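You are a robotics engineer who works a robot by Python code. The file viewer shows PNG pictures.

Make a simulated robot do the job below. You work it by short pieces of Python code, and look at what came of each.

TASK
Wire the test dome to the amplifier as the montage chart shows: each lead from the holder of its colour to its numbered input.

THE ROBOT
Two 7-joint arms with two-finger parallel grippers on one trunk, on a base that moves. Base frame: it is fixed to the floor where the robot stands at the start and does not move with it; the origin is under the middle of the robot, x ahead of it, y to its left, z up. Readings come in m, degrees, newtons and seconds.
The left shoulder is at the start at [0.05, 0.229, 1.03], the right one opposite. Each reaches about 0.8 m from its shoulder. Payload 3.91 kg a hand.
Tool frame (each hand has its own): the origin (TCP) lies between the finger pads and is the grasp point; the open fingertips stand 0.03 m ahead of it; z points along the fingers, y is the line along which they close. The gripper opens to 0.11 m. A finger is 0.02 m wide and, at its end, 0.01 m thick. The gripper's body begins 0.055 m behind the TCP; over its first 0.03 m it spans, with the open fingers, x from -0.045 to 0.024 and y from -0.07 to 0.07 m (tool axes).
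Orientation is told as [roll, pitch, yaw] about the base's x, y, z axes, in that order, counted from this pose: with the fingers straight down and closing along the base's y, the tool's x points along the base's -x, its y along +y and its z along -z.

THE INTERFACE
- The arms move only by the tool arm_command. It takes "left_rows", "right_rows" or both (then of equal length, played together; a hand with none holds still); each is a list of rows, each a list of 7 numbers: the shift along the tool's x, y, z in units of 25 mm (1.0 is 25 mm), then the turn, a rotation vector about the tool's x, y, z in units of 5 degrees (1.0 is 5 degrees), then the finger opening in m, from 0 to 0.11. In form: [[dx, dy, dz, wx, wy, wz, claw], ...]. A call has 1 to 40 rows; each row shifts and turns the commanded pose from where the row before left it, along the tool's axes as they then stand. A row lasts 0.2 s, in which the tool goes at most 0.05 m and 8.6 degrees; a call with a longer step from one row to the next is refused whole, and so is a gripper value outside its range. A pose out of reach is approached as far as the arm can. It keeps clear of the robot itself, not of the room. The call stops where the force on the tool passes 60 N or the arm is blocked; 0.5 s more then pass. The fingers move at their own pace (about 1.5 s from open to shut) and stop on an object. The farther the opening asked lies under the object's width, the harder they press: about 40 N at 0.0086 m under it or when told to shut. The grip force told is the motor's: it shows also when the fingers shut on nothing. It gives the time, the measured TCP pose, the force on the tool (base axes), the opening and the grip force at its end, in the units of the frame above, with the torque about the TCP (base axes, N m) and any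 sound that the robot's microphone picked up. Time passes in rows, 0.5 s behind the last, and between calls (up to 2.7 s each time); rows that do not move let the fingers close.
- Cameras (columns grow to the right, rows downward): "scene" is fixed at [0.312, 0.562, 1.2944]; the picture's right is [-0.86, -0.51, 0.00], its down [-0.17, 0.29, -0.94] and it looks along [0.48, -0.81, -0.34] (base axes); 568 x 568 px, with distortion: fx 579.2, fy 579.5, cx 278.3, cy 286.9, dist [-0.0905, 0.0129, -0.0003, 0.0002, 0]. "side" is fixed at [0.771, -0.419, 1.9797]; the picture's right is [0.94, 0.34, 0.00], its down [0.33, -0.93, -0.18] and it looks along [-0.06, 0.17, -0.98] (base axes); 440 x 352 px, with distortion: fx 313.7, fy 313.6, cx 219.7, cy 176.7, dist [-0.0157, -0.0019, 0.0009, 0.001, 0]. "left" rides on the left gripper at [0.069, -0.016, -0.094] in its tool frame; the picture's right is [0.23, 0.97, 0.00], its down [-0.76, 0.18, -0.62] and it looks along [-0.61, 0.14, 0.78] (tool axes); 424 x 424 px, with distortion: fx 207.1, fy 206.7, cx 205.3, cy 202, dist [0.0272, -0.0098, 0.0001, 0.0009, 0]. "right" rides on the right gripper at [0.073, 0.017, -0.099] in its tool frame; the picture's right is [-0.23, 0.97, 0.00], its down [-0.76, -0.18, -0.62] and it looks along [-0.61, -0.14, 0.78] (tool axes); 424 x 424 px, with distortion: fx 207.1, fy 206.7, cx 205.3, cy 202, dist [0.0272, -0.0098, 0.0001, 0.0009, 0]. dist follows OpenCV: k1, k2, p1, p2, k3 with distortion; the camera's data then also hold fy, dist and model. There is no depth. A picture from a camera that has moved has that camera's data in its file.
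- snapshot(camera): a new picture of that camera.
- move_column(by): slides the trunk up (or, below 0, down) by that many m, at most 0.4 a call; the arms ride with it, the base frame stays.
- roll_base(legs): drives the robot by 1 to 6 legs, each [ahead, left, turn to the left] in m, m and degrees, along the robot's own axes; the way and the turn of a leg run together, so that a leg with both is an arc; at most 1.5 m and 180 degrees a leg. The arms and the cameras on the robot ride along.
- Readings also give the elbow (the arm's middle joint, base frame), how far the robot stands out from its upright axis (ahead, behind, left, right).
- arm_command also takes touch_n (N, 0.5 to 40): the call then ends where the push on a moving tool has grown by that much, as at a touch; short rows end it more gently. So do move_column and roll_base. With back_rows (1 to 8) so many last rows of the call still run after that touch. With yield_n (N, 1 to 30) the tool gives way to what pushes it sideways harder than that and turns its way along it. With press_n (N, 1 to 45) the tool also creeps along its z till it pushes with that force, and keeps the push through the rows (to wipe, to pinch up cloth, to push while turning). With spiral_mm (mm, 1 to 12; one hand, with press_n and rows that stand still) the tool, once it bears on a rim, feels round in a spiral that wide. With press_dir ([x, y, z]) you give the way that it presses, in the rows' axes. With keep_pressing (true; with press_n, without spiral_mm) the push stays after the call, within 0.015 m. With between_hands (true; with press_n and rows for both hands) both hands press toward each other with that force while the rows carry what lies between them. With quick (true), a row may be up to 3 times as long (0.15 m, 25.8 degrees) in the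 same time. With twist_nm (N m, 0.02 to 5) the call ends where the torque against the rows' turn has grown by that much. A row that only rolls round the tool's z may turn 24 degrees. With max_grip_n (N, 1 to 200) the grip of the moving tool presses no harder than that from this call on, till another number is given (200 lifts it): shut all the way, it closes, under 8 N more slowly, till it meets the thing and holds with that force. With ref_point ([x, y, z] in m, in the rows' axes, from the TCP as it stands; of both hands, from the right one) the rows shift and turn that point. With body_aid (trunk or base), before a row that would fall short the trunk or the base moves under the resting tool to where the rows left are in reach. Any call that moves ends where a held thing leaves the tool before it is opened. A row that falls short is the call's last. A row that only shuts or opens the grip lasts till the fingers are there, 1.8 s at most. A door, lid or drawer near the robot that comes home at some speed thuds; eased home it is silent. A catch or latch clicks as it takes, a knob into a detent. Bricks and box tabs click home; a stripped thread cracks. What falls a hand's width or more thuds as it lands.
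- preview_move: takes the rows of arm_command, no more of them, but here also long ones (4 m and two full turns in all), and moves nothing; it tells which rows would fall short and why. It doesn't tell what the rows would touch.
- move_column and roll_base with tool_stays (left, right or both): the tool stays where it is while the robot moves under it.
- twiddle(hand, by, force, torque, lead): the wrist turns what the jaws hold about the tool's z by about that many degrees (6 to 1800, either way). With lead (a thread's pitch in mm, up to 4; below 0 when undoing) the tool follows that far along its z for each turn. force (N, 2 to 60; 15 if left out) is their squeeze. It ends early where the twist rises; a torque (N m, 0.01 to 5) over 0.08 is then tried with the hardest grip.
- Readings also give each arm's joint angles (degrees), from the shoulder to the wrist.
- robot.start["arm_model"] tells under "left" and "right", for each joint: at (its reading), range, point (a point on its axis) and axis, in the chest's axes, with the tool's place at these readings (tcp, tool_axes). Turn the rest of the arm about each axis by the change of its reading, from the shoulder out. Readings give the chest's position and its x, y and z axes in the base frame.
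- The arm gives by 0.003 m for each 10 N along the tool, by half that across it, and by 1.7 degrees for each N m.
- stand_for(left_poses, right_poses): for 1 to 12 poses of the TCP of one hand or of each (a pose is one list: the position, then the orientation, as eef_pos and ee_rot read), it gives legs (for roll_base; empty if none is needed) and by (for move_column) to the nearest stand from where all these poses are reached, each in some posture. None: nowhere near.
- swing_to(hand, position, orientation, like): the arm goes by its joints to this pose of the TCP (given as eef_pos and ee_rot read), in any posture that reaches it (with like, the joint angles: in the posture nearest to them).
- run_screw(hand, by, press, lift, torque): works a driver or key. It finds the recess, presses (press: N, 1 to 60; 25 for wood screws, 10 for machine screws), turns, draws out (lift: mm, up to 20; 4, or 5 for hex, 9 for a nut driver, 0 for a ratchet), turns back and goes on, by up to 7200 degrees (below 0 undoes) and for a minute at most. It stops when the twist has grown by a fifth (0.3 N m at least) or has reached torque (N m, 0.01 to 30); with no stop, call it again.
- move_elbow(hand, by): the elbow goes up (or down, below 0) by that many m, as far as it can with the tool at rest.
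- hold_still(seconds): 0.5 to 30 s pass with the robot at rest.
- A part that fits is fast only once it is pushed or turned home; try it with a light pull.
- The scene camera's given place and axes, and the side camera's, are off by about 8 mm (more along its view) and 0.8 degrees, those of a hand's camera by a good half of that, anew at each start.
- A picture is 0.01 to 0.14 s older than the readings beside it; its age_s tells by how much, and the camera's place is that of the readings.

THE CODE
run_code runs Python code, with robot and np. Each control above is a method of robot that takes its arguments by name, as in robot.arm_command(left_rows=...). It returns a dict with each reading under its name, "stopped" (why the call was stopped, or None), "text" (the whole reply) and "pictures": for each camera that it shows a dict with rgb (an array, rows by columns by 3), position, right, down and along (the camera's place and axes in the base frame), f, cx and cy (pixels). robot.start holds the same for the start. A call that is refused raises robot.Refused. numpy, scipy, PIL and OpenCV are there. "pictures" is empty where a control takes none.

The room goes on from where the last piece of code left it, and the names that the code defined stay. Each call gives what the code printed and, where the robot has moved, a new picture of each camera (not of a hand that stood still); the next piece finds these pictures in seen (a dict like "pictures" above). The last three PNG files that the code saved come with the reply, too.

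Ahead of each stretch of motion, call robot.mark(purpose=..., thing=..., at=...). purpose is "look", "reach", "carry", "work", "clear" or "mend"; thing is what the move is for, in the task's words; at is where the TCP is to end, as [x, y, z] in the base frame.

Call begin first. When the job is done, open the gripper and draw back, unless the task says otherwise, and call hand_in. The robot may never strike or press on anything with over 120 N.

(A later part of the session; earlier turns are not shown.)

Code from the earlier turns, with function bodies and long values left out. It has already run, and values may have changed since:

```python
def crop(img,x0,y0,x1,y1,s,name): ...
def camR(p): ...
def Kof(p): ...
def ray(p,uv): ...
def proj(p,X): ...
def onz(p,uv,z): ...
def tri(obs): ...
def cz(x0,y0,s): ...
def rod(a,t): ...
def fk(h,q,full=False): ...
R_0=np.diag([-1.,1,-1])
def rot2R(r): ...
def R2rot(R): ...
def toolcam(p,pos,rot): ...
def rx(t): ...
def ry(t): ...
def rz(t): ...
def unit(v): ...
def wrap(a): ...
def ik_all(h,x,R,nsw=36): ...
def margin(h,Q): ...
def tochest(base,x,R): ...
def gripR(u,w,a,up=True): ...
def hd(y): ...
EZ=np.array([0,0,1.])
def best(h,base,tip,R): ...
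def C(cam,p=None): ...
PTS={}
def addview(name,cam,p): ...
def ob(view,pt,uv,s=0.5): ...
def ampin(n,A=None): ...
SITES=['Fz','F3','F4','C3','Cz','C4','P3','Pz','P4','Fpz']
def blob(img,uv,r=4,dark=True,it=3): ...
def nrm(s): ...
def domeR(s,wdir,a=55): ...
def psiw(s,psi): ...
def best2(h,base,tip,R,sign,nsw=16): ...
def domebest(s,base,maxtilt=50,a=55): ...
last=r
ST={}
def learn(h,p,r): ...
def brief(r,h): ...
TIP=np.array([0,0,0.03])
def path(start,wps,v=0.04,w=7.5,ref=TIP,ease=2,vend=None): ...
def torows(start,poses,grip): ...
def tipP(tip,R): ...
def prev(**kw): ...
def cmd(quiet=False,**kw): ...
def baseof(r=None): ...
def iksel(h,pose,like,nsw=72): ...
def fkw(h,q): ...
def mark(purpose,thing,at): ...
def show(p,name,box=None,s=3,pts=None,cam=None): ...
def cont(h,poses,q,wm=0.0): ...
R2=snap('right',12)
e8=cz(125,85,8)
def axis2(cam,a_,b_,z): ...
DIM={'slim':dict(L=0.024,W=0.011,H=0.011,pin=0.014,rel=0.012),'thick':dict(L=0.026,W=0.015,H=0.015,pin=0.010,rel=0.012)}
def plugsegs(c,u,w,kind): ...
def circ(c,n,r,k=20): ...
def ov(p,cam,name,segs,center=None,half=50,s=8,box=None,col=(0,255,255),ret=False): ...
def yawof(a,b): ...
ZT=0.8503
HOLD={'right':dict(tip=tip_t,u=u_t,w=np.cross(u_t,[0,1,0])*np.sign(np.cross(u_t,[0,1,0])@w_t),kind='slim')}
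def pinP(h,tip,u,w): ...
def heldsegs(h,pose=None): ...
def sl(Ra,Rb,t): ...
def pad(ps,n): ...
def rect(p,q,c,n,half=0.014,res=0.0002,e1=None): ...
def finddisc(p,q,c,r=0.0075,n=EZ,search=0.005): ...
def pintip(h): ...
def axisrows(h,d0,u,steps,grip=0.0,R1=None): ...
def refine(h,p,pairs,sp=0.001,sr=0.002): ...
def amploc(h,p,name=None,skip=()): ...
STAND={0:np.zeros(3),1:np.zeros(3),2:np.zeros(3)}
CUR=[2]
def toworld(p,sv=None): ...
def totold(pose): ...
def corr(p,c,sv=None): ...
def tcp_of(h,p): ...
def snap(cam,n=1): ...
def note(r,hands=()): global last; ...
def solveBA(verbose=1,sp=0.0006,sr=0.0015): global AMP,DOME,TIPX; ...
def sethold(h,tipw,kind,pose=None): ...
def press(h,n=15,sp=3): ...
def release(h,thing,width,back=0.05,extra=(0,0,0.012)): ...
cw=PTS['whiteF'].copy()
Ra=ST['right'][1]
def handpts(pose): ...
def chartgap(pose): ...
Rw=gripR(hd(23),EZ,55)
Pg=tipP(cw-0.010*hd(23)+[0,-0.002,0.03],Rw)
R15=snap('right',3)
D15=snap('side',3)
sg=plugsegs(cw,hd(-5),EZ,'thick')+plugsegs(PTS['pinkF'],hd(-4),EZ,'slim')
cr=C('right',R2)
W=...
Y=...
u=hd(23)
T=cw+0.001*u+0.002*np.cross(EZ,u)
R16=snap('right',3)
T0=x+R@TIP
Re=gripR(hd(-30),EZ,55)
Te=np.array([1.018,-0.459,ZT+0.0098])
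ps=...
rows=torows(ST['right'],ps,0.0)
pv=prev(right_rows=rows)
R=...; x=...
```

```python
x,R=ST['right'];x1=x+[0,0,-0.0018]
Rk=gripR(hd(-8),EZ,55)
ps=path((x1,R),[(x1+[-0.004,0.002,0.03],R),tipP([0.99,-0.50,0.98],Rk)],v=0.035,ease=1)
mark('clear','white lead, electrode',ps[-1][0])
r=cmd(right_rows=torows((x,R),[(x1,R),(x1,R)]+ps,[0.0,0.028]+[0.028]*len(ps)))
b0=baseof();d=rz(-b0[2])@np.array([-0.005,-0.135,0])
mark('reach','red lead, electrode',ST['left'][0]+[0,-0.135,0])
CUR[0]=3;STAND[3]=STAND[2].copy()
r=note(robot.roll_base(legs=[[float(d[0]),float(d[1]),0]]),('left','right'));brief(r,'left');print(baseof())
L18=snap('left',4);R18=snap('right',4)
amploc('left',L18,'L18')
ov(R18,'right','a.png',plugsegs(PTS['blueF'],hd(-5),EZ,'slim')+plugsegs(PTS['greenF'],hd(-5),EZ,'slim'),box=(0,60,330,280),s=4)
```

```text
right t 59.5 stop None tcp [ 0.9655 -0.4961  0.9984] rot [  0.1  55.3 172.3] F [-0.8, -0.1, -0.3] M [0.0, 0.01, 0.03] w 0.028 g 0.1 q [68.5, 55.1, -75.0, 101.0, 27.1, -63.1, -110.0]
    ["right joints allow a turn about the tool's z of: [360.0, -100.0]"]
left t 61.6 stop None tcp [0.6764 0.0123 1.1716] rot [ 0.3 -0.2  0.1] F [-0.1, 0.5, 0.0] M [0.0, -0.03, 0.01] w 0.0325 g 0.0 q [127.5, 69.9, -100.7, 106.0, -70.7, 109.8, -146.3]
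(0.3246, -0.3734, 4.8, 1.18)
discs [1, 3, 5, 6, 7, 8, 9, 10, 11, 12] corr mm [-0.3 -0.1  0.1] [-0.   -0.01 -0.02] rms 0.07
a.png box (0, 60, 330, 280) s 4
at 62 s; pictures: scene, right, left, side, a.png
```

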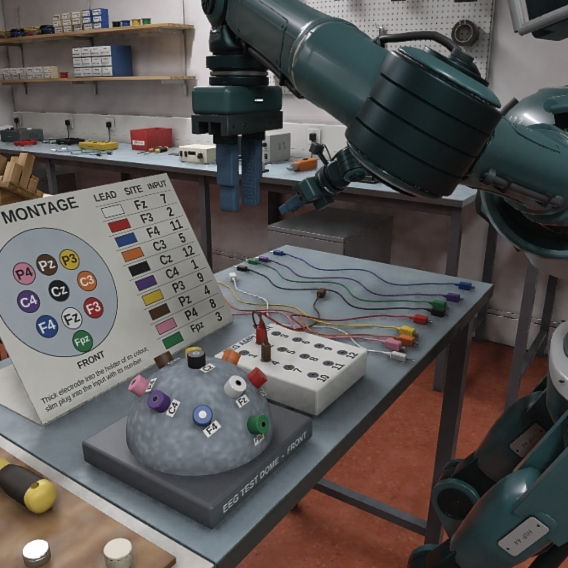

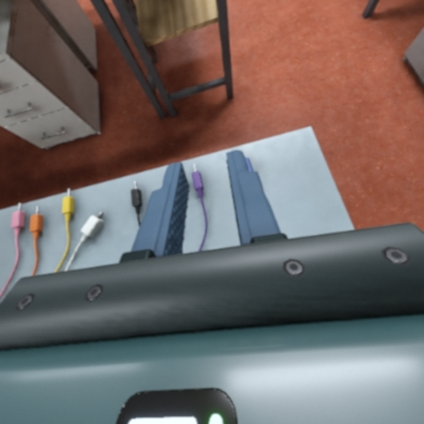

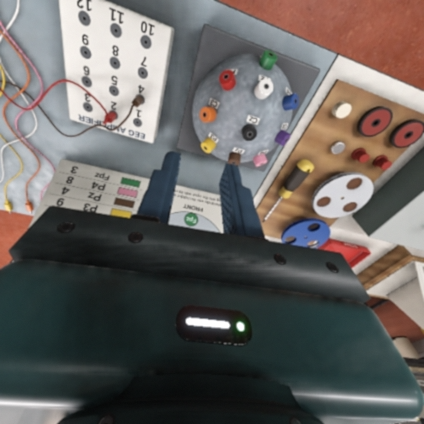

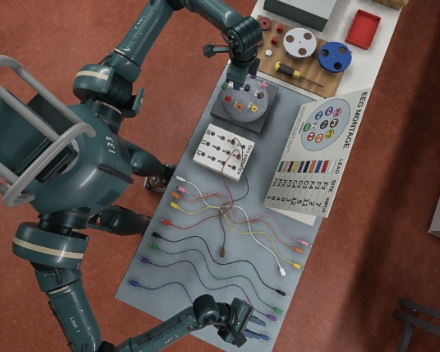

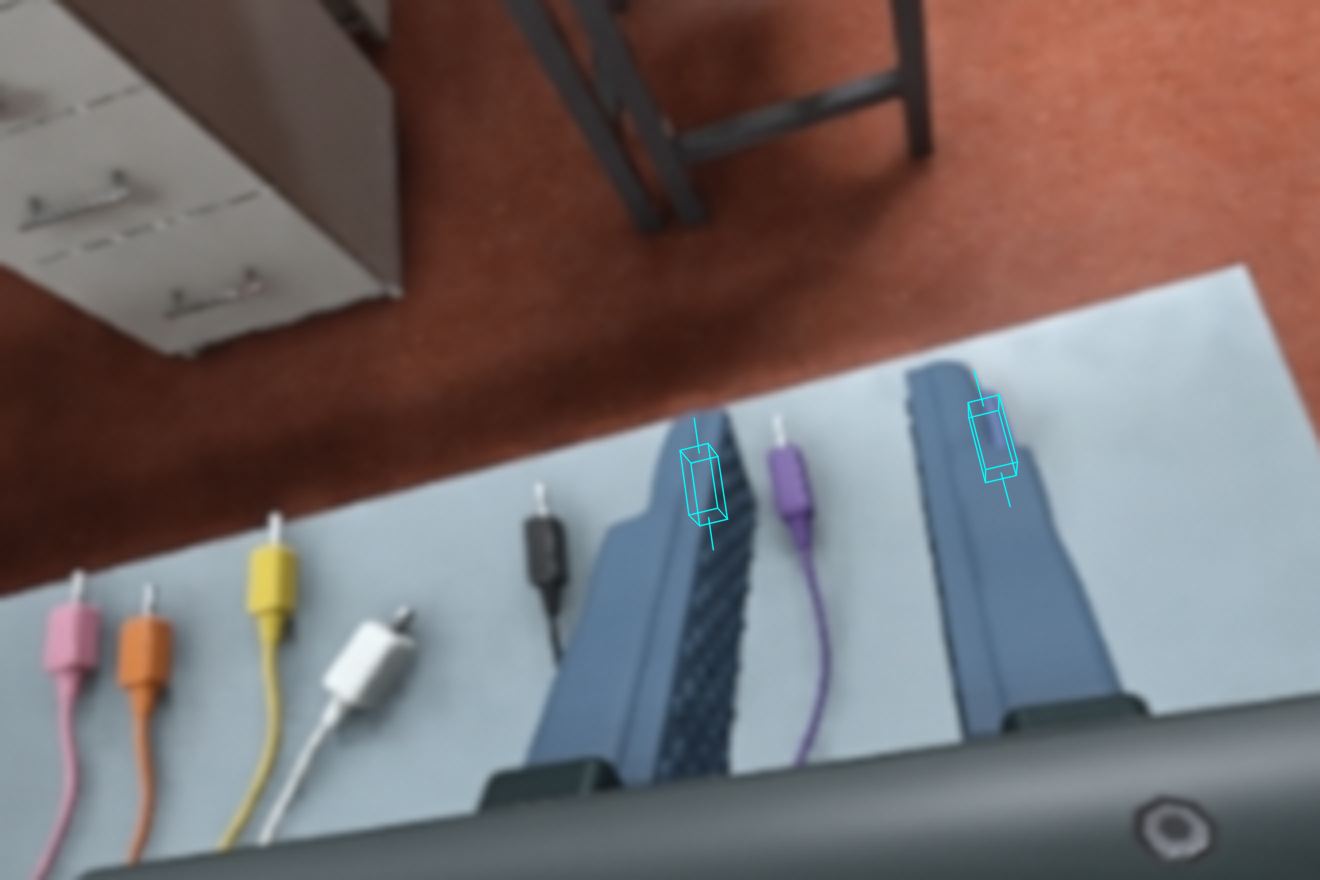

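```python
ST['left']=tcp_of('left',L18)
cN=PTS['redN'];print(cN)
Rpk=gripR(hd(175),EZ,55)
def simseq(h,poses,q):
    qq=cont(h,poses,q)
    if any(a is None for a in qq): return -99,None,0
    Q=np.array(qq);return round(margin(h,Q).min()),Q[-1].round(),round(np.abs(np.diff(Q,axis=0)).max())
Pk=tipP(cN,Rpk);qk=iksel('left',Pk,np.array([75,0,-100,60,125,-95,65]));print('pick',qk.round(),margin('left',qk),fkw('left',qk)[2][3])
for s in SITES:
    out=[]
    for psi in range(-120,121,30):
        R=domeR(s,psiw(s,psi));tilt=np.degrees(np.arccos(-R[2,2]))
        if tilt>57: continue
        n_=nrm(s);E=tipP(PTS[s]+0.015*n_,R)
        ps=path(Pk,[tipP(cN+[0.02,0.03,0.1],Rpk),tipP([0.64,-0.15,1.06],sl(Rpk,R,0.6)),tipP(PTS[s]+0.07*n_,R),E],v=0.08,w=15,ease=0)
        m,q,jump=simseq('left',ps,qk);out.append(f'   psi {psi} tilt {tilt:.0f} camaz {np.degrees(np.arctan2(R[1,0],R[0,0])):.0f} m {m} j {jump} {q}')
    print(s);print('\n'.join(out))
```

```text
[ 0.5799 -0.4374  0.8581]
pick [  69.  -10. -100.   61.  124. -101.   62.] [13.1024] [ 0.6412 -0.1899  1.0689]
Fz
   psi -90 tilt 48 camaz -71 m -11 j 27 [ 141.  116. -149.  150.   22.  -94.  130.]
   psi -60 tilt 34 camaz -50 m -1 j 17 [ 139.   97. -141.  141.   51.  -99.  165.]
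   psi -30 tilt 17 camaz -27 m -18 j 38 [ 173.  101. -165.  129.   69. -106.  180.]
   psi 0 tilt 1 camaz -3 m 8 j 113 [  32.   97.  -33.  117.   95.  -86. -164.]
   psi 30 tilt 17 camaz 21 m 12 j 31 [ 113.   98. -109.  108.  105.  -89. -152.]
   psi 60 tilt 34 camaz 44 m 12 j 30 [ 123.  106. -118.  104.  114.  -85. -137.]
   psi 90 tilt 48 camaz 65 m 7 j 33 [ 126.  117. -121.  105.  120.  -76. -121.]
F3
   psi -90 tilt 57 camaz -20 m -8 j 29 [ 114.   43. -141.  134.   67. -110. -128.]
   psi -60 tilt 41 camaz -3 m 1 j 26 [ 116.   58. -131.  133.   72. -105. -119.]
   psi -30 tilt 24 camaz 18 m 4 j 22 [ 126.   72. -133.  133.   77.  -95. -108.]
   psi 0 tilt 13 camaz 42 m 1 j 41 [ 67.  91. -68. 135.  77. -87. -98.]
   psi 30 tilt 24 camaz 66 m -4 j 33 [ 112.  107. -113.  138.   75.  -73.  -87.]
   psi 60 tilt 41 camaz 87 m -12 j 42 [ 133.  132. -128.  142.   67.  -69.  -79.]
   psi 90 tilt 57 camaz 104 m -20 j 38 [ 109.  135. -128.  146.   47.  -33.  -44.]
F4
   psi -90 tilt 57 camaz -111 m 5 j 21 [ 103.  128. -115.  121.  102.  -28.   31.]
   psi -60 tilt 40 camaz -94 m 11 j 24 [ 131.  129. -121.  124.   74.  -66.   79.]
   psi -30 tilt 23 camaz -73 m 16 j 15 [ 132.  115. -121.  117.   79.  -80.  110.]
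   psi 0 tilt 13 camaz -48 m 16 j 91 [ 27. 106. -40. 103. 112. -67. 126.]
   psi 30 tilt 23 camaz -24 m 7 j 102 [ 10.  91. -14.  86. 114. -92. 145.]
   psi 60 tilt 40 camaz -3 m 3 j 30 [ 117.   82. -132.   68.  134.  -98.  156.]
   psi 90 tilt 57 camaz 14 m -2 j 30 [ 110.   76. -143.   54.  160. -103.  167.]
C3
   psi -90 tilt 53 camaz 22 m 1 j 25 [ 112.   31. -138.   91.  106. -108. -128.]
   psi -60 tilt 37 camaz 41 m 9 j 26 [ 116.   42. -134.   95.  108. -101. -106.]
   psi -30 tilt 20 camaz 62 m 13 j 20 [ 117.   57. -125.  104.  101.  -95.  -80.]
   psi 0 tilt 7 camaz 87 m 15 j 19 [ 117.   70. -119.  117.   90.  -87.  -53.]
   psi 30 tilt 20 camaz 111 m 11 j 17 [ 114.   81. -116.  131.   72.  -81.  -23.]
   psi 60 tilt 37 camaz 133 m 0 j 25 [ 128.   81. -139.  142.   47.  -78.   17.]
   psi 90 tilt 53 camaz 151 m -4 j 29 [ 121.   66. -146.  146.   27.  -92.   66.]
Cz
   psi -120 tilt 35 camaz 60 m 10 j 26 [ 117.   66. -131.   70.  133. -100. -126.]
   psi -90 tilt 35 camaz 90 m 16 j 25 [ 111.   81. -115.   82.  128.  -90.  -95.]
   psi -60 tilt 35 camaz 120 m 14 j 42 [ 104.   94. -103.   97.  120.  -75.  -65.]
   psi -30 tilt 35 camaz 150 m 16 j 20 [ 137.  107. -127.  114.   96.  -71.  -25.]
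   psi 0 tilt 35 camaz 180 m 13 j 20 [ 134.  108. -125.  127.   73.  -70.   18.]
   psi 30 tilt 35 camaz -150 m 11 j 38 [ 71.  96. -71. 133.  58. -74.  68.]
   psi 60 tilt 35 camaz -120 m 15 j 18 [ 114.   80. -115.  129.   58.  -95.  103.]
   psi 90 tilt 35 camaz -90 m 12 j 13 [ 126.   63. -133.  117.   74.  -99.  134.]
   psi 120 tilt 35 camaz -60 m 8 j 12 [ 122.   54. -133.  102.   90. -103.  154.]
C4
   psi -90 tilt 52 camaz -158 m 16 j 80 [ -7.  60.  33.  80. 105. -90. -12.]
   psi -60 tilt 37 camaz -139 m 16 j 106 [ 29. 103. -48.  92. 136. -52.   9.]
   psi -30 tilt 20 camaz -117 m 13 j 43 [ 98.  92. -98.  94. 102. -75.  58.]
   psi 0 tilt 7 camaz -93 m 13 j 15 [ 124.   79. -129.   85.  103.  -86.   85.]
   psi 30 tilt 20 camaz -69 m 8 j 16 [ 115.   65. -129.   67.  113.  -97.  103.]
   psi 60 tilt 37 camaz -47 m -99 j 0 None
   psi 90 tilt 52 camaz -28 m -99 j 0 None
P3
   psi -90 tilt 55 camaz 68 m -14 j 34 [  95.   18. -150.   32.  136. -122. -130.]
   psi -60 tilt 39 camaz 86 m 4 j 27 [ 105.   34. -136.   55.  129. -107.  -91.]
   psi -30 tilt 22 camaz 107 m 15 j 20 [ 109.   49. -123.   77.  114.  -96.  -55.]
   psi 0 tilt 10 camaz 131 m 16 j 14 [ 117.   55. -126.   96.  100.  -85.  -19.]
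   psi 30 tilt 22 camaz 156 m 16 j 14 [ 115.   57. -123.  109.   81.  -87.   20.]
   psi 60 tilt 39 camaz 177 m 16 j 18 [ 115.   48. -129.  113.   70.  -93.   58.]
   psi 90 tilt 55 camaz -165 m 11 j 18 [ 110.   36. -133.  108.   69. -104.   90.]
Pz
   psi -90 tilt 47 camaz 107 m -99 j 0 None
   psi -60 tilt 33 camaz 129 m 11 j 28 [ 106.   54. -126.   53.  137.  -99.  -67.]
   psi -30 tilt 17 camaz 152 m 16 j 17 [ 113.   64. -122.   76.  119.  -85.  -28.]
   psi 0 tilt 1 camaz 176 m 16 j 13 [ 121.   65. -127.   91.  102.  -80.   12.]
   psi 30 tilt 17 camaz -160 m 16 j 13 [ 117.   60. -124.   96.   88.  -88.   49.]
   psi 60 tilt 33 camaz -137 m 12 j 13 [ 113.   49. -127.   91.   85.  -97.   79.]
   psi 90 tilt 47 camaz -116 m 7 j 14 [ 111.   34. -137.   77.   94. -104.  102.]
P4
   psi -90 tilt 55 camaz 158 m -99 j 0 None
   psi -60 tilt 39 camaz 176 m 11 j 36 [ 103.   64. -125.   48.  147.  -91.  -35.]
   psi -30 tilt 22 camaz -163 m 16 j 22 [ 111.   67. -124.   65.  125.  -84.    4.]
   psi 0 tilt 10 camaz -139 m 14 j 19 [ 111.   62. -122.   69.  110.  -89.   39.]
   psi 30 tilt 22 camaz -114 m 9 j 22 [ 107.   50. -126.   60.  107.  -98.   64.]
   psi 60 tilt 39 camaz -93 m -99 j 0 None
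   psi 90 tilt 55 camaz -75 m -99 j 0 None
Fpz
   psi -60 tilt 54 camaz -49 m -13 j 26 [ 122.  144. -144.  150.    8.  -62.  155.]
   psi -30 tilt 38 camaz -30 m -5 j 20 [ 130.  140. -131.  145.   43.  -74.  164.]
   psi 0 tilt 31 camaz -3 m -15 j 52 [  33.  126.  -71.  135.   81.  -17. -164.]
   psi 30 tilt 38 camaz 24 m -9 j 48 [ 140.  139. -123.  122.   88.  -84. -176.]
   psi 60 tilt 54 camaz 43 m -10 j 45 [ 138.  139. -124.  110.  107.  -80. -167.]
at 62 s; pictures: none, as the robot has not moved
```

```python
P1=tipP([0.61,-0.40,1.02],Rpk)
q0=np.array(last['left_joint angles']);q1=iksel('left',P1,np.array([88,5,-108,75,120,-100,65]));print(q1.round(),margin('left',q1))
A_=ST['left'][0];B_=P1[0]
for s in np.linspace(0,1,13):
    x,R,Pp=fkw('left',q0+(q1-q0)*s);t=np.clip((x-A_)@(B_-A_)/((B_-A_)@(B_-A_)),0,1)
    print(x.round(3),Pp[5].round(3),round(np.linalg.norm(x-A_-t*(B_-A_)),3),round(chartgap((x,R)),3),handpts((x,R))[:,2].min().round(3))
```

```text
[  90.   -2.  -96.   73.  142. -107.   70.] [7.8825]
[0.677 0.012 1.172] [0.676 0.012 1.362] 0.0 0.325 1.142
[ 0.707 -0.087  1.18 ] [ 0.703 -0.014  1.356] 0.056 0.3 1.141
[ 0.731 -0.179  1.214] [ 0.729 -0.042  1.346] 0.122 0.293 1.173
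[ 0.762 -0.249  1.262] [ 0.753 -0.073  1.334] 0.198 0.282 1.229
[ 0.808 -0.292  1.304] [ 0.774 -0.106  1.319] 0.269 0.25 1.263
[ 0.868 -0.314  1.317] [ 0.791 -0.141  1.301] 0.322 0.214 1.254
[ 0.925 -0.325  1.29 ] [ 0.805 -0.178  1.28 ] 0.35 0.168 1.222
[ 0.958 -0.335  1.225] [ 0.814 -0.216  1.259] 0.348 0.125 1.173
[ 0.951 -0.351  1.138] [ 0.819 -0.255  1.236] 0.317 0.092 1.101
[ 0.897 -0.372  1.057] [ 0.819 -0.295  1.212] 0.258 0.108 1.026
[ 0.81  -0.393  1.008] [ 0.814 -0.336  1.189] 0.177 0.141 0.97
[ 0.713 -0.404  1.003] [ 0.804 -0.376  1.167] 0.085 0.203 0.966
[ 0.634 -0.402  1.037] [ 0.79  -0.416  1.146] 0.0 0.23 1.012
at 62 s; pictures: none, as the robot has not moved
```

```python
def devi(qa,qb,h='left',show=False):
    A_=fkw(h,qa)[0];B_=fkw(h,qb)[0];o=[]
    for s in np.linspace(0,1,13):
        x,R,Pp=fkw(h,qa+(qb-qa)*s);t=np.clip((x-A_)@(B_-A_)/((B_-A_)@(B_-A_)),0,1);o.append((np.linalg.norm(x-A_-t*(B_-A_)),chartgap((x,R)),x[2]))
        if show: print(x.round(3),Pp[5].round(3),Pp[3].round(3),np.round(o[-1],3))
    o=np.array(o);return o[:,0].max().round(3),o[:,1].min().round(3),o[:,2].min().round(3)
for qA in ([110,15,-105,95,100,-25,20],[105,15,-108,95,110,-45,40],[100,12,-108,95,115,-65,50],[100,12,-108,95,115,-85,55]):
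    qA=np.array(qA,float);x,R,Pp=fkw('left',qA);print(qA,devi(q0,qA),x,R[:,2],R[:,0],Pp[5])
qA=np.array([105,15,-108,95,110,-45,40.]);devi(q0,qA,show=True)
```

```text
[ 110.   15. -105.   95.  100.  -25.   20.] (np.float64(0.186), np.float64(0.196), np.float64(1.12)) [ 0.814  -0.4709  1.1197] [ 0.327  -0.7469 -0.579 ] [-0.3798  0.4571 -0.8042] [ 0.7519 -0.329   1.2297]
[ 105.   15. -108.   95.  110.  -45.   40.] (np.float64(0.244), np.float64(0.159), np.float64(1.017)) [ 0.7743 -0.4193  1.0171] [ 0.0895 -0.5019 -0.8603] [-0.8692  0.3824 -0.3135] [ 0.7574 -0.3239  1.1805]
[ 100.   12. -108.   95.  115.  -65.   50.] (np.float64(0.287), np.float64(0.14), np.float64(0.964)) [ 0.7069 -0.3854  0.9636] [-0.2056 -0.2172 -0.9542] [-0.9296  0.3483  0.121 ] [ 0.746  -0.3441  1.1449]
[ 100.   12. -108.   95.  115.  -85.   55.] (np.float64(0.312), np.float64(0.105), np.float64(0.966)) [ 0.6856 -0.323   0.966 ] [-0.3174  0.1113 -0.9417] [-0.8998  0.2782  0.3361] [ 0.746  -0.3441  1.1449]
[0.677 0.012 1.172] [0.676 0.012 1.362] [0.432 0.151 1.253] [0.    0.325 1.172]
[ 0.691 -0.068  1.173] [ 0.695 -0.013  1.354] [0.454 0.142 1.263] [0.028 0.311 1.173]
[ 0.698 -0.146  1.189] [ 0.712 -0.038  1.345] [0.475 0.131 1.27 ] [0.07  0.311 1.189]
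[ 0.705 -0.213  1.217] [ 0.728 -0.065  1.334] [0.497 0.118 1.276] [0.12  0.309 1.217]
[ 0.72  -0.268  1.251] [ 0.741 -0.092  1.321] [0.517 0.104 1.28 ] [0.169 0.293 1.251]
[ 0.747 -0.308  1.279] [ 0.752 -0.121  1.307] [0.538 0.089 1.282] [0.21  0.275 1.279]
[ 0.784 -0.338  1.292] [ 0.761 -0.149  1.291] [0.557 0.072 1.283] [0.236 0.257 1.292]
[ 0.824 -0.359  1.284] [ 0.768 -0.178  1.274] [0.576 0.053 1.281] [0.244 0.225 1.284]
[ 0.858 -0.376  1.25 ] [ 0.771 -0.208  1.256] [0.593 0.034 1.278] [0.231 0.186 1.25 ]
[ 0.875 -0.391  1.196] [ 0.772 -0.237  1.238] [0.608 0.013 1.274] [0.198 0.172 1.196]
[ 0.868 -0.403  1.131] [ 0.77  -0.266  1.219] [ 0.622 -0.009  1.268] [0.145 0.159 1.131]
[ 0.833 -0.413  1.067] [ 0.765 -0.295  1.2  ] [ 0.634 -0.031  1.261] [0.077 0.163 1.067]
[ 0.774 -0.419  1.017] [ 0.757 -0.324  1.181] [ 0.645 -0.055  1.253] [0.    0.182 1.017]
at 62 s; pictures: none, as the robot has not moved
```

```python
qA=np.array([113,27,-110,100,95,-22,10.]);print(devi(q0,qA,show=True));xA,RA,_=fkw('left',qA)
print('right wrist',fkw('right',last['right_joint angles'])[2][[3,5]])
mark('reach','red lead, electrode',xA)
try:
    r=note(robot.swing_to(hand='left',position=xA.tolist(),orientation=R2rot(RA).tolist(),like=qA.tolist()),('left',));brief(r,'left')
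    Pg=tipP(cN+[0.012,-0.001,0.034],Rpk);Ra=ST['left'][1]
    ps=path(ST['left'],[tipP([0.72,-0.42,1.04],sl(Ra,Rpk,0.5)),tipP([0.62,-0.435,0.95],sl(Ra,Rpk,0.95)),Pg],v=0.04)
    rows=torows(ST['left'],ps,0.03);pv=prev(left_rows=rows);print(len(rows))
except robot.Refused as e: print(e)
```

```text
[0.677 0.012 1.172] [0.676 0.012 1.362] [0.432 0.151 1.253] [0.    0.325 1.172]
[ 0.687 -0.058  1.172] [ 0.69  -0.008  1.356] [0.449 0.144 1.261] [0.021 0.316 1.172]
[ 0.69  -0.125  1.186] [ 0.704 -0.029  1.349] [0.465 0.136 1.268] [0.052 0.318 1.186]
[ 0.692 -0.186  1.21 ] [ 0.716 -0.05   1.341] [0.482 0.127 1.274] [0.088 0.32  1.21 ]
[ 0.699 -0.236  1.242] [ 0.727 -0.071  1.332] [0.498 0.117 1.279] [0.124 0.316 1.242]
[ 0.715 -0.275  1.273] [ 0.736 -0.093  1.321] [0.513 0.106 1.283] [0.154 0.302 1.273]
[ 0.741 -0.304  1.298] [ 0.744 -0.115  1.31 ] [0.529 0.094 1.286] [0.174 0.288 1.298]
[ 0.775 -0.325  1.309] [ 0.751 -0.137  1.298] [0.544 0.081 1.288] [0.18  0.271 1.309]
[ 0.811 -0.341  1.303] [ 0.756 -0.159  1.286] [0.558 0.067 1.289] [0.172 0.242 1.303]
[ 0.843 -0.353  1.277] [ 0.76  -0.182  1.272] [0.572 0.052 1.29 ] [0.148 0.207 1.277]
[ 0.864 -0.363  1.235] [ 0.762 -0.204  1.258] [0.585 0.037 1.289] [0.11  0.198 1.235]
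[ 0.867 -0.372  1.182] [ 0.762 -0.226  1.244] [0.597 0.021 1.287] [0.059 0.179 1.182]
[ 0.849 -0.381  1.125] [ 0.761 -0.248  1.229] [0.609 0.005 1.285] [0.    0.163 1.125]
(np.float64(0.18), np.float64(0.163), np.float64(1.125))
right wrist [[ 0.595  -0.8246  1.114 ]
 [ 0.806  -0.6104  1.1072]]
left t 65.8 stop None tcp [ 0.849  -0.3817  1.1256] rot [  9.6 -56.4 -67.7] F [0.2, -0.4, 0.6] M [0.03, 0.0, 0.0] w 0.0325 g 0.1 q [109.8, 27.9, -105.9, 100.2, 91.0, -25.1, 11.7]
preview: every row is in reach
20
at 66 s; pictures: scene, left, side
```

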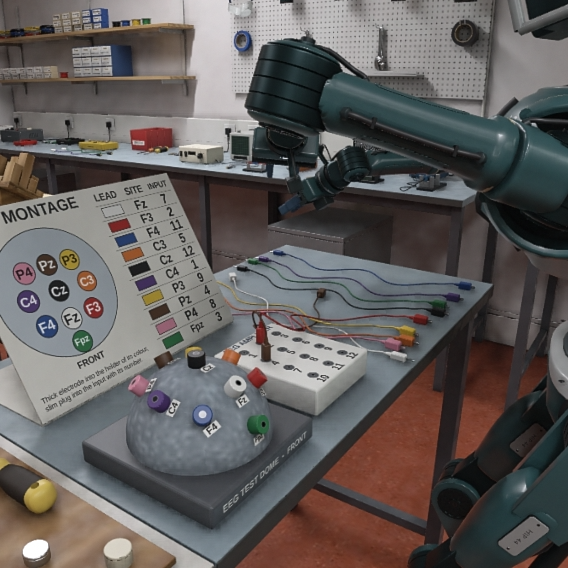

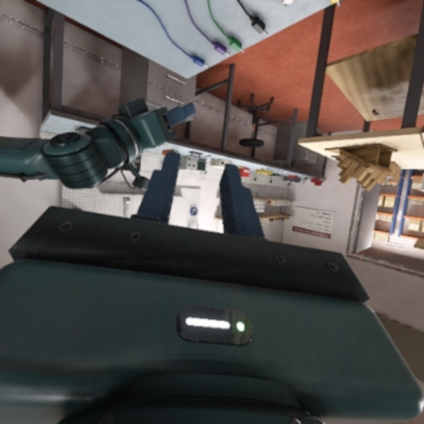

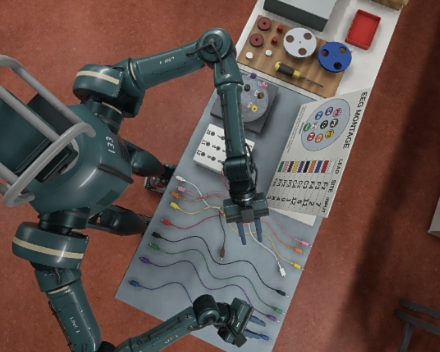

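```python
mark('reach','red lead, electrode',Pg[0])
r=cmd(left_rows=rows);print(r['left_elbow'],Pg[0])
L19=snap('left',4)
sg=plugsegs(cN,hd(175),EZ,'thick')+plugsegs(PTS['yelN'],hd(175),EZ,'thick')+plugsegs(PTS['blackN'],hd(175),EZ,'thick')+plugsegs(PTS['oraN'],hd(175),EZ,'thick')+plugsegs(PTS['pinkN'],hd(175),EZ,'thick')
f_=ov(L19,'left','a.png',sg,box=(100,110,400,270),s=5)
```

```text
left t 70.3 stop None tcp [ 0.6151 -0.4392  0.9093] rot [ 0.1 55.  -5.4] F [0.1, -0.6, -0.1] M [-0.02, -0.02, -0.01] w 0.0299 g 0.1 q [81.8, -12.0, -112.3, 61.5, 140.7, -96.5, 57.4]
    ["left joints allow a turn about the tool's z of: [240.0, -120.0]"]
[0.6603, -0.199, 1.1295] [ 0.6164 -0.4405  0.9093]
a.png box (100, 110, 400, 270) s 5
at 70 s; pictures: scene, left, side, a.png
```

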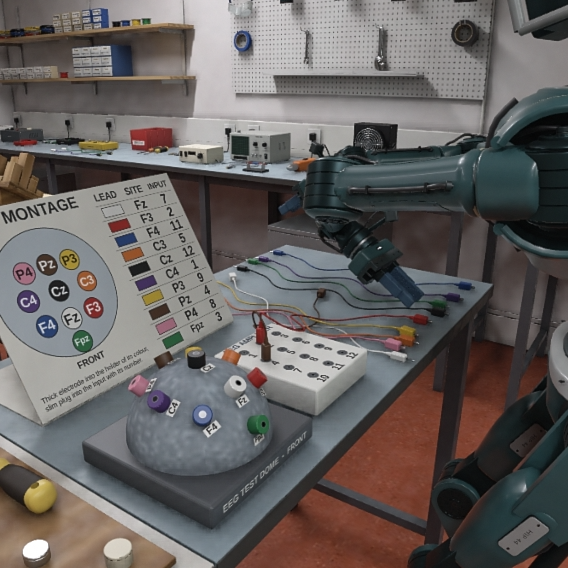

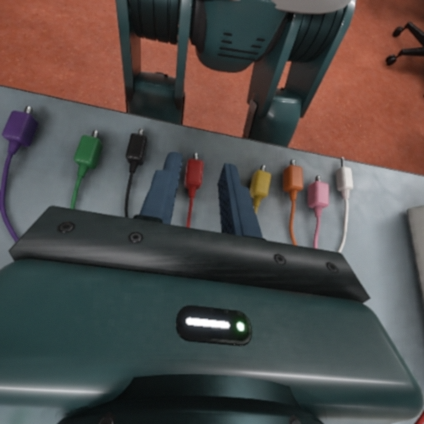

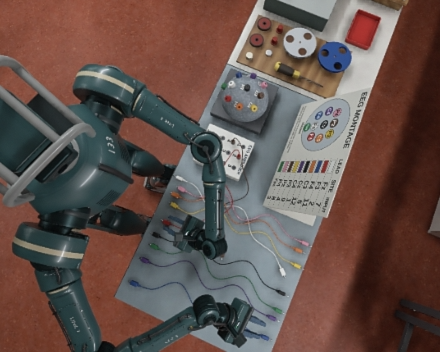

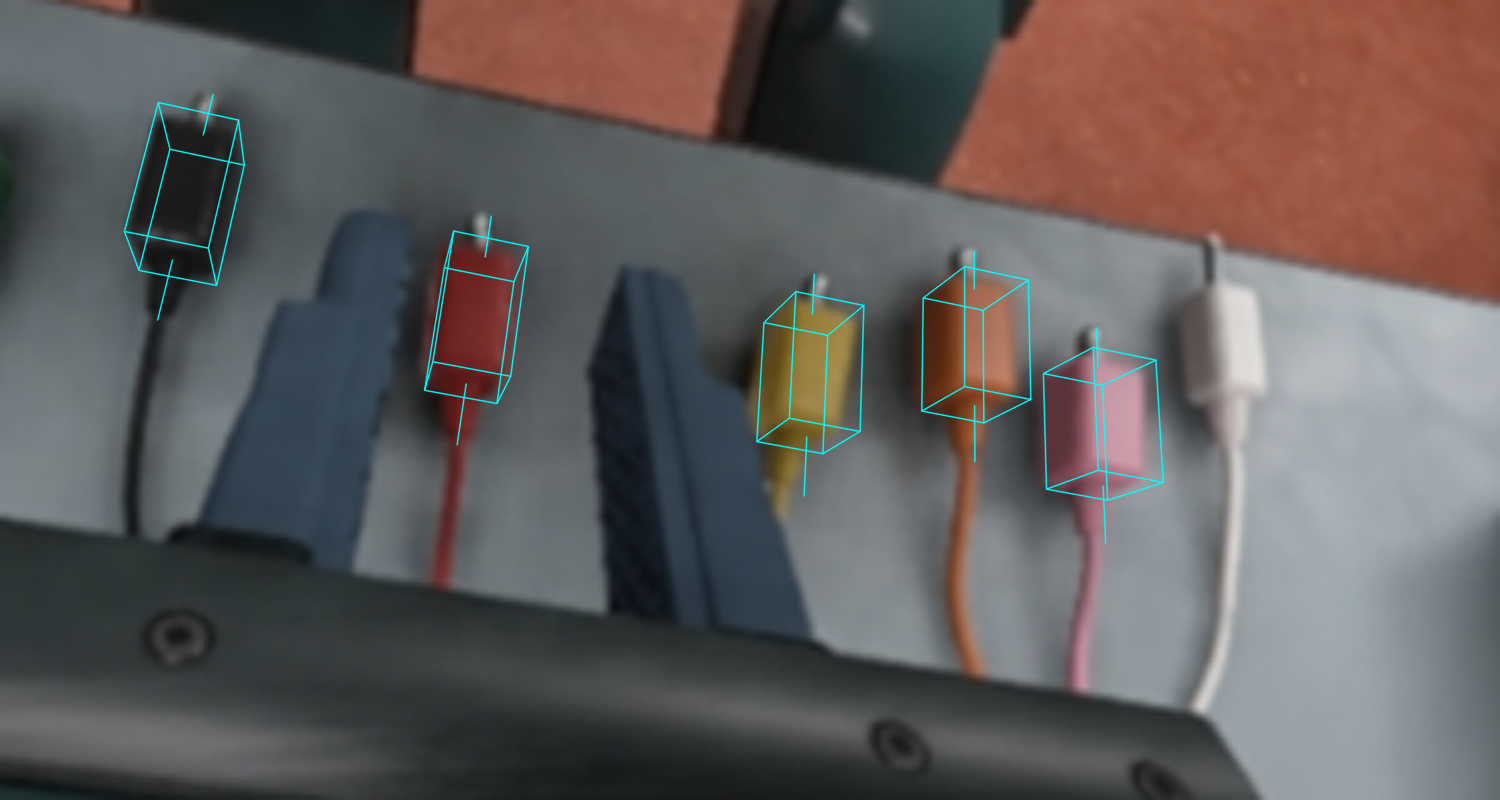

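```python
DIM['thick'].update(W=0.014,H=0.014,pin=0.009,L=0.026);DIM['slim'].update(W=0.011,H=0.011,pin=0.0135)
def locate(h,p,uvt,uvr,kind,zc=None):
    d=DIM[kind];z=ZT+d['H']/2 if zc is None else zc;q=C(h,p);A=onz(q,uvt,z);B=onz(q,uvr,z);u=unit(A-B)
    c=(A-u*(d['pin']+d['L']/2)+B+u*(d['rel']+d['L']/2))/2
    print('centre',c,'yaw',round(yawof(A,B),1),'length',round(np.linalg.norm(A-B)*1000,1),'of',round((d['pin']+d['L']+d['rel'])*1000,1));return c,u
def grasp(h,c,u,thing,width,a=55,up=True,du=0.0035,dz=0.0008,side=0.0):
    R=gripR(u,EZ,a,up);T=c+du*u+side*np.cross(EZ,u);T[2]=ZT+0.01*np.sin(np.radians(a))+dz
    ps=path(ST[h],[tipP(T-0.0015*u+[0,0,0.008],R)],v=0.014,ease=1)+[tipP(T+[0,0,0.003],R),tipP(T,R)]
    mark('reach',thing,ps[-1][0]);r=cmd(**{h+'_rows':torows(ST[h],ps,width)+[[0,0,0,0,0,0,0.0]]*2})
    x,R=ST[h];print('tip-T',((x+R@TIP-T)*1000).round(1));return r
c,u=locate('left',L19,f_(481,214),f_(455,444),'thick')
r=grasp('left',c,u,'red lead, electrode',0.03)
L20=snap('left',4);f_=ov(L20,'left','a.png',[],box=(160,125,250,225),s=10)
```

```text
centre [ 0.5795 -0.4385  0.8573] yaw 177.0 length 47.0 of 47.0
left t 72.8 stop None tcp [ 0.602  -0.4393  0.8747] rot [ 0.  55.1 -3. ] F [-0.6, 0.2, 0.6] M [-0.01, -0.02, 0.03] w 0.0137 g 39.9 q [77.8, -11.1, -113.7, 62.7, 138.6, -91.9, 58.3]
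    ["left joints allow a turn about the tool's z of: [240.0, -120.0]"]
tip-T [ 1.4  0.3 -1.8]
a.png box (160, 125, 250, 225) s 10
at 73 s; pictures: scene, left, side, a.png
```

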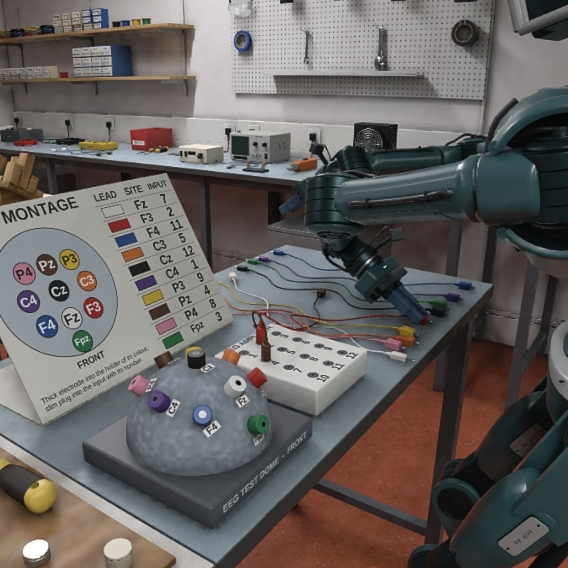

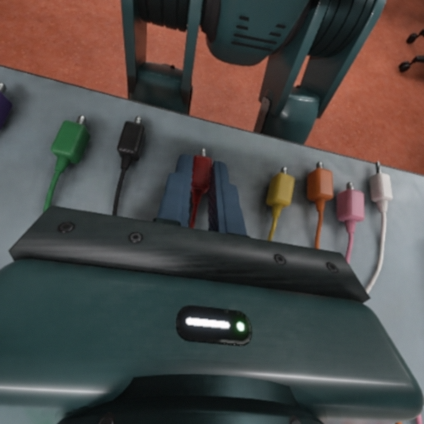

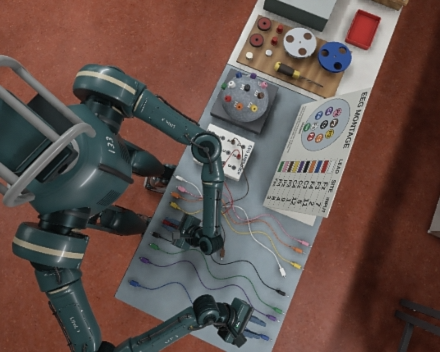

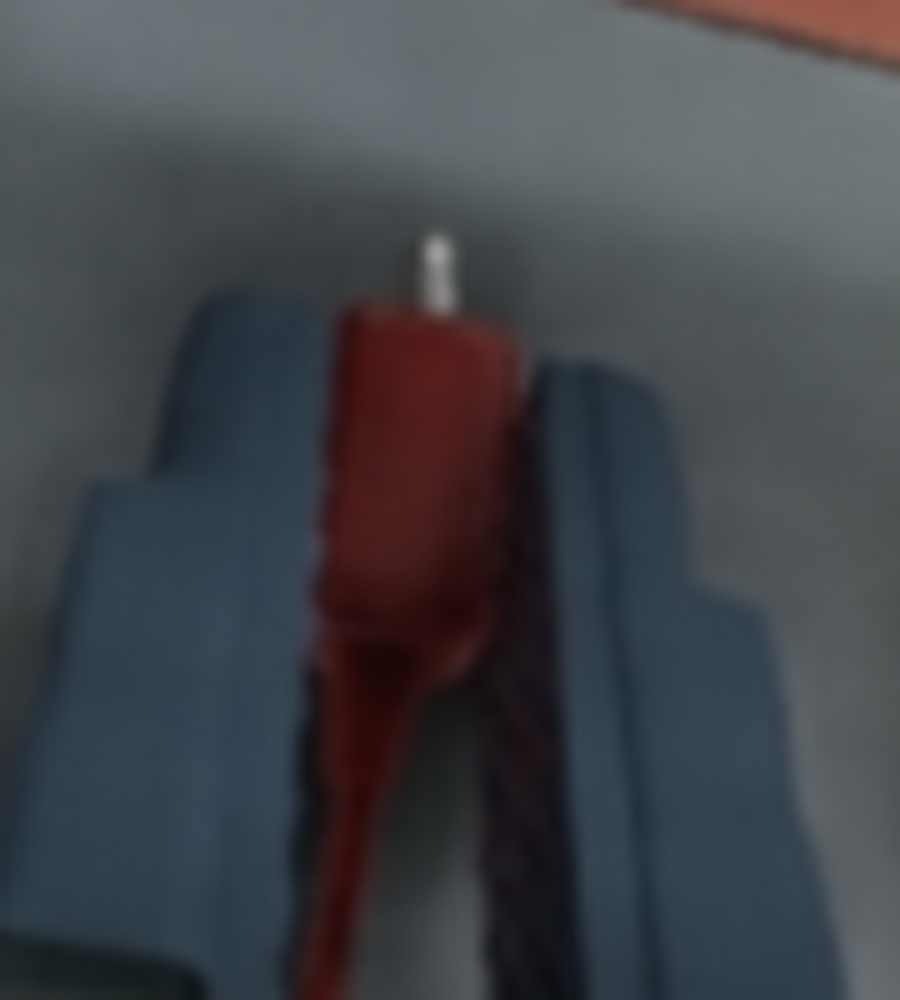

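```python
def holdfrompix(h,uv,kind,wup,a=None):
    x,R=ST[h];w=R.T@EZ;u_=unit(np.cross([0,1,0],w));u_*=np.sign(u_[2]);w2=np.cross(u_,[0,1,0]);w2*=np.sign(w2@w)
    o,d=ray(C(h),uv);t=o+d*((wup-(o-TIP)@w2)/(d@w2))
    HOLD[h]=dict(tip=t,u=u_,w=w2,kind=kind);print('hold tip',(t*1000).round(1),'along',round((t-TIP)@u_*1000,1),'up',round(wup*1000,1),'u',u_)
holdfrompix('left',f_(437,238),'thick',-0.001)
ov(L20,'left','a.png',heldsegs('left'),box=(160,125,250,225),s=8)
def toolR(camaz,lean=0,leanaz=0):
    """tool down with camera toward camaz, then its fingers leaned by lean toward leanaz"""
    return rod(np.cross(-EZ,hd(leanaz)),np.radians(lean))@rz(camaz-180)@R_0
def domeP(s,psi,d): return pinP('left',PTS[s]+d*nrm(s),-nrm(s),psiw(s,psi))
Ra=ST['left'][1];T0=ST['left'][0]+Ra@TIP
for psi in (-30,-10,10):
    Pe=domeP('F3',psi,0.010)
    wl=[tipP(T0+[0.008,0.002,0.05],Ra),tipP([0.68,-0.39,1.03],toolR(170,28,180)),tipP([0.81,-0.27,1.14],toolR(140,10,0)),tipP([0.845,-0.08,1.15],toolR(105,22,0)),tipP([0.76,-0.02,1.09],toolR(70,18,10)),domeP('F3',psi,0.06),Pe]
    pl=path(ST['left'],wl,v=0.045,w=8);rl=torows(ST['left'],pl,0.0);print(psi,len(rl),min(chartgap(p) for p in pl));pv=prev(left_rows=rl)
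    print(simseq('left',pl,np.array(last['left_joint angles'])))
```

```text
hold tip [ 9.7 -0.5 45.7] along 18.4 up -1.0 u [ 0.5726 -0.      0.8199]
a.png box (160, 125, 250, 225) s 8
-30 31 0.17175720407158487
preview: every row is in reach
(3, array([  97.,   76.,  -99.,  135.,   74., -105., -109.]), 12)
-10 29 0.17202136687409947
preview: every row is in reach
(2, array([ 137.,   84., -138.,  136.,   78.,  -92., -100.]), 14)
10 28 0.1718857863660563
preview: left hand would fall short: row 26 (row 26: joint 4 at its end (1 is at the shoulder); short by 0.007 m and 1.0 degrees; another posture of the arm reaches the last pose; with body_aid the robot looks for a place from which the rows are in reach)
(0, array([ 143.,  100., -138.,  138.,   76.,  -90.,  -95.]), 16)
at 73 s; pictures: scene, side, a.png
```

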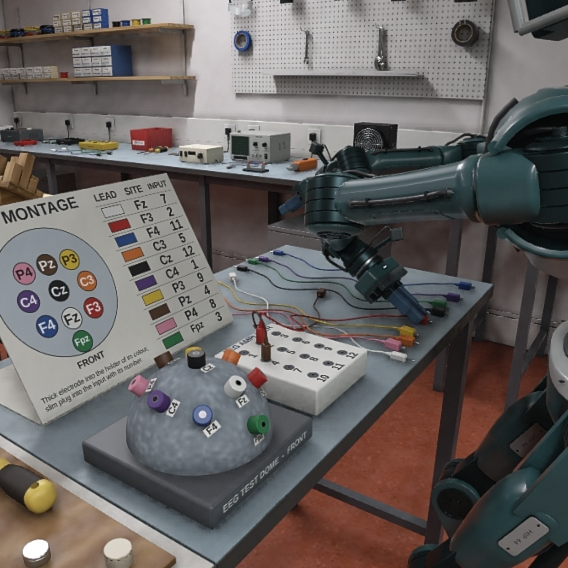

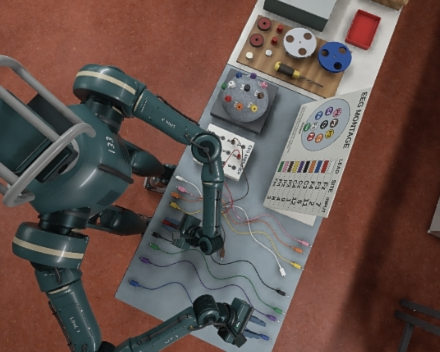

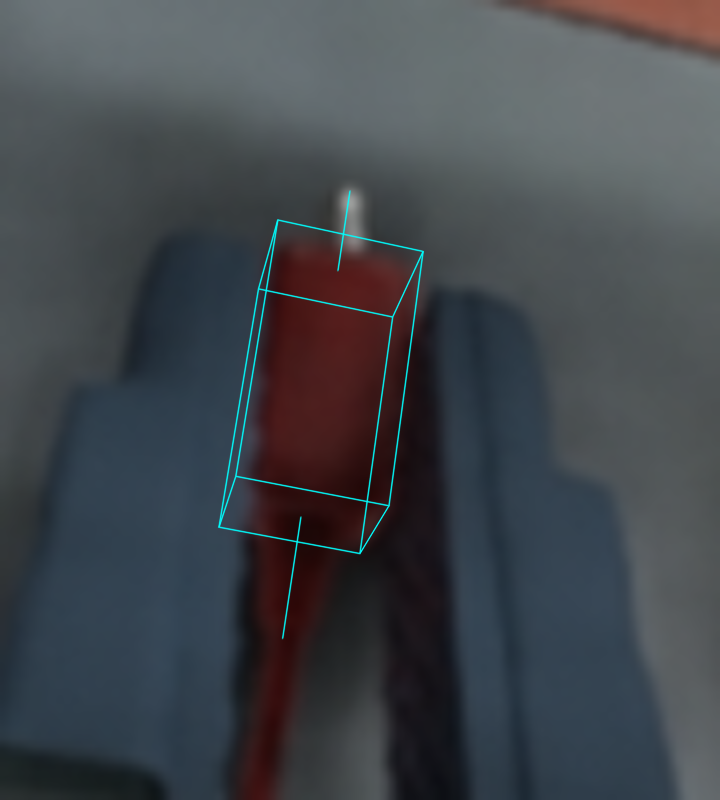

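```python
psi=-22;Pe=domeP('F3',psi,0.010)
wl=[tipP(T0+[0.008,0.002,0.05],Ra),tipP([0.68,-0.39,1.03],toolR(170,28,180)),tipP([0.81,-0.27,1.14],toolR(140,10,0)),tipP([0.845,-0.08,1.15],toolR(105,22,0)),tipP([0.76,-0.02,1.08],toolR(70,18,10)),domeP('F3',psi,0.05),Pe]
pl=path(ST['left'],wl,v=0.04,w=8);rl=torows(ST['left'],pl,0.0);pv=prev(left_rows=rl)
if 'every row' in pv['text']:
    mark('carry','red lead, electrode to holder F3',Pe[0]);r=cmd(left_rows=rl);print(r['left_elbow'],r['chest position'])
    L21=snap('left',4);S21=snap('scene',4)
    def domesegs(r=0.0032): return sum([circ(PTS[s],nrm(s),r,12) for s in SITES],[])
    print('pin-hole',((pintip('left')-PTS['F3'])*1000).round(1))
    f_=ov(L21,'left','a.png',domesegs()+circ(PTS['F3'],nrm('F3'),0.011),box=(110,40,310,230),s=6);ov(S21,'scene','b.png',heldsegs('left'),box=(190,280,390,430),s=6)
```

```text
preview: every row is in reach
left t 79.4 stop None tcp [0.6171 0.0121 1.0017] rot [ -16.5   10.3 -155.8] F [-1.4, 0.1, 1.6] M [0.01, -0.03, 0.0] w 0.0137 g 40.2 q [106.5, 80.1, -107.6, 135.2, 76.6, -100.2, -105.4]
    ["left joints allow a turn about the tool's z of: [60.0, -270.0]"]
[0.4012, 0.1648, 1.1934] [0.3247, -0.3735, 1.1805]
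pin-hole [-7.4 -4.2  8.4]
a.png box (110, 40, 310, 230) s 6
b.png box (190, 280, 390, 430) s 6
at 79 s; pictures: scene, left, side, a.png, b.png
```

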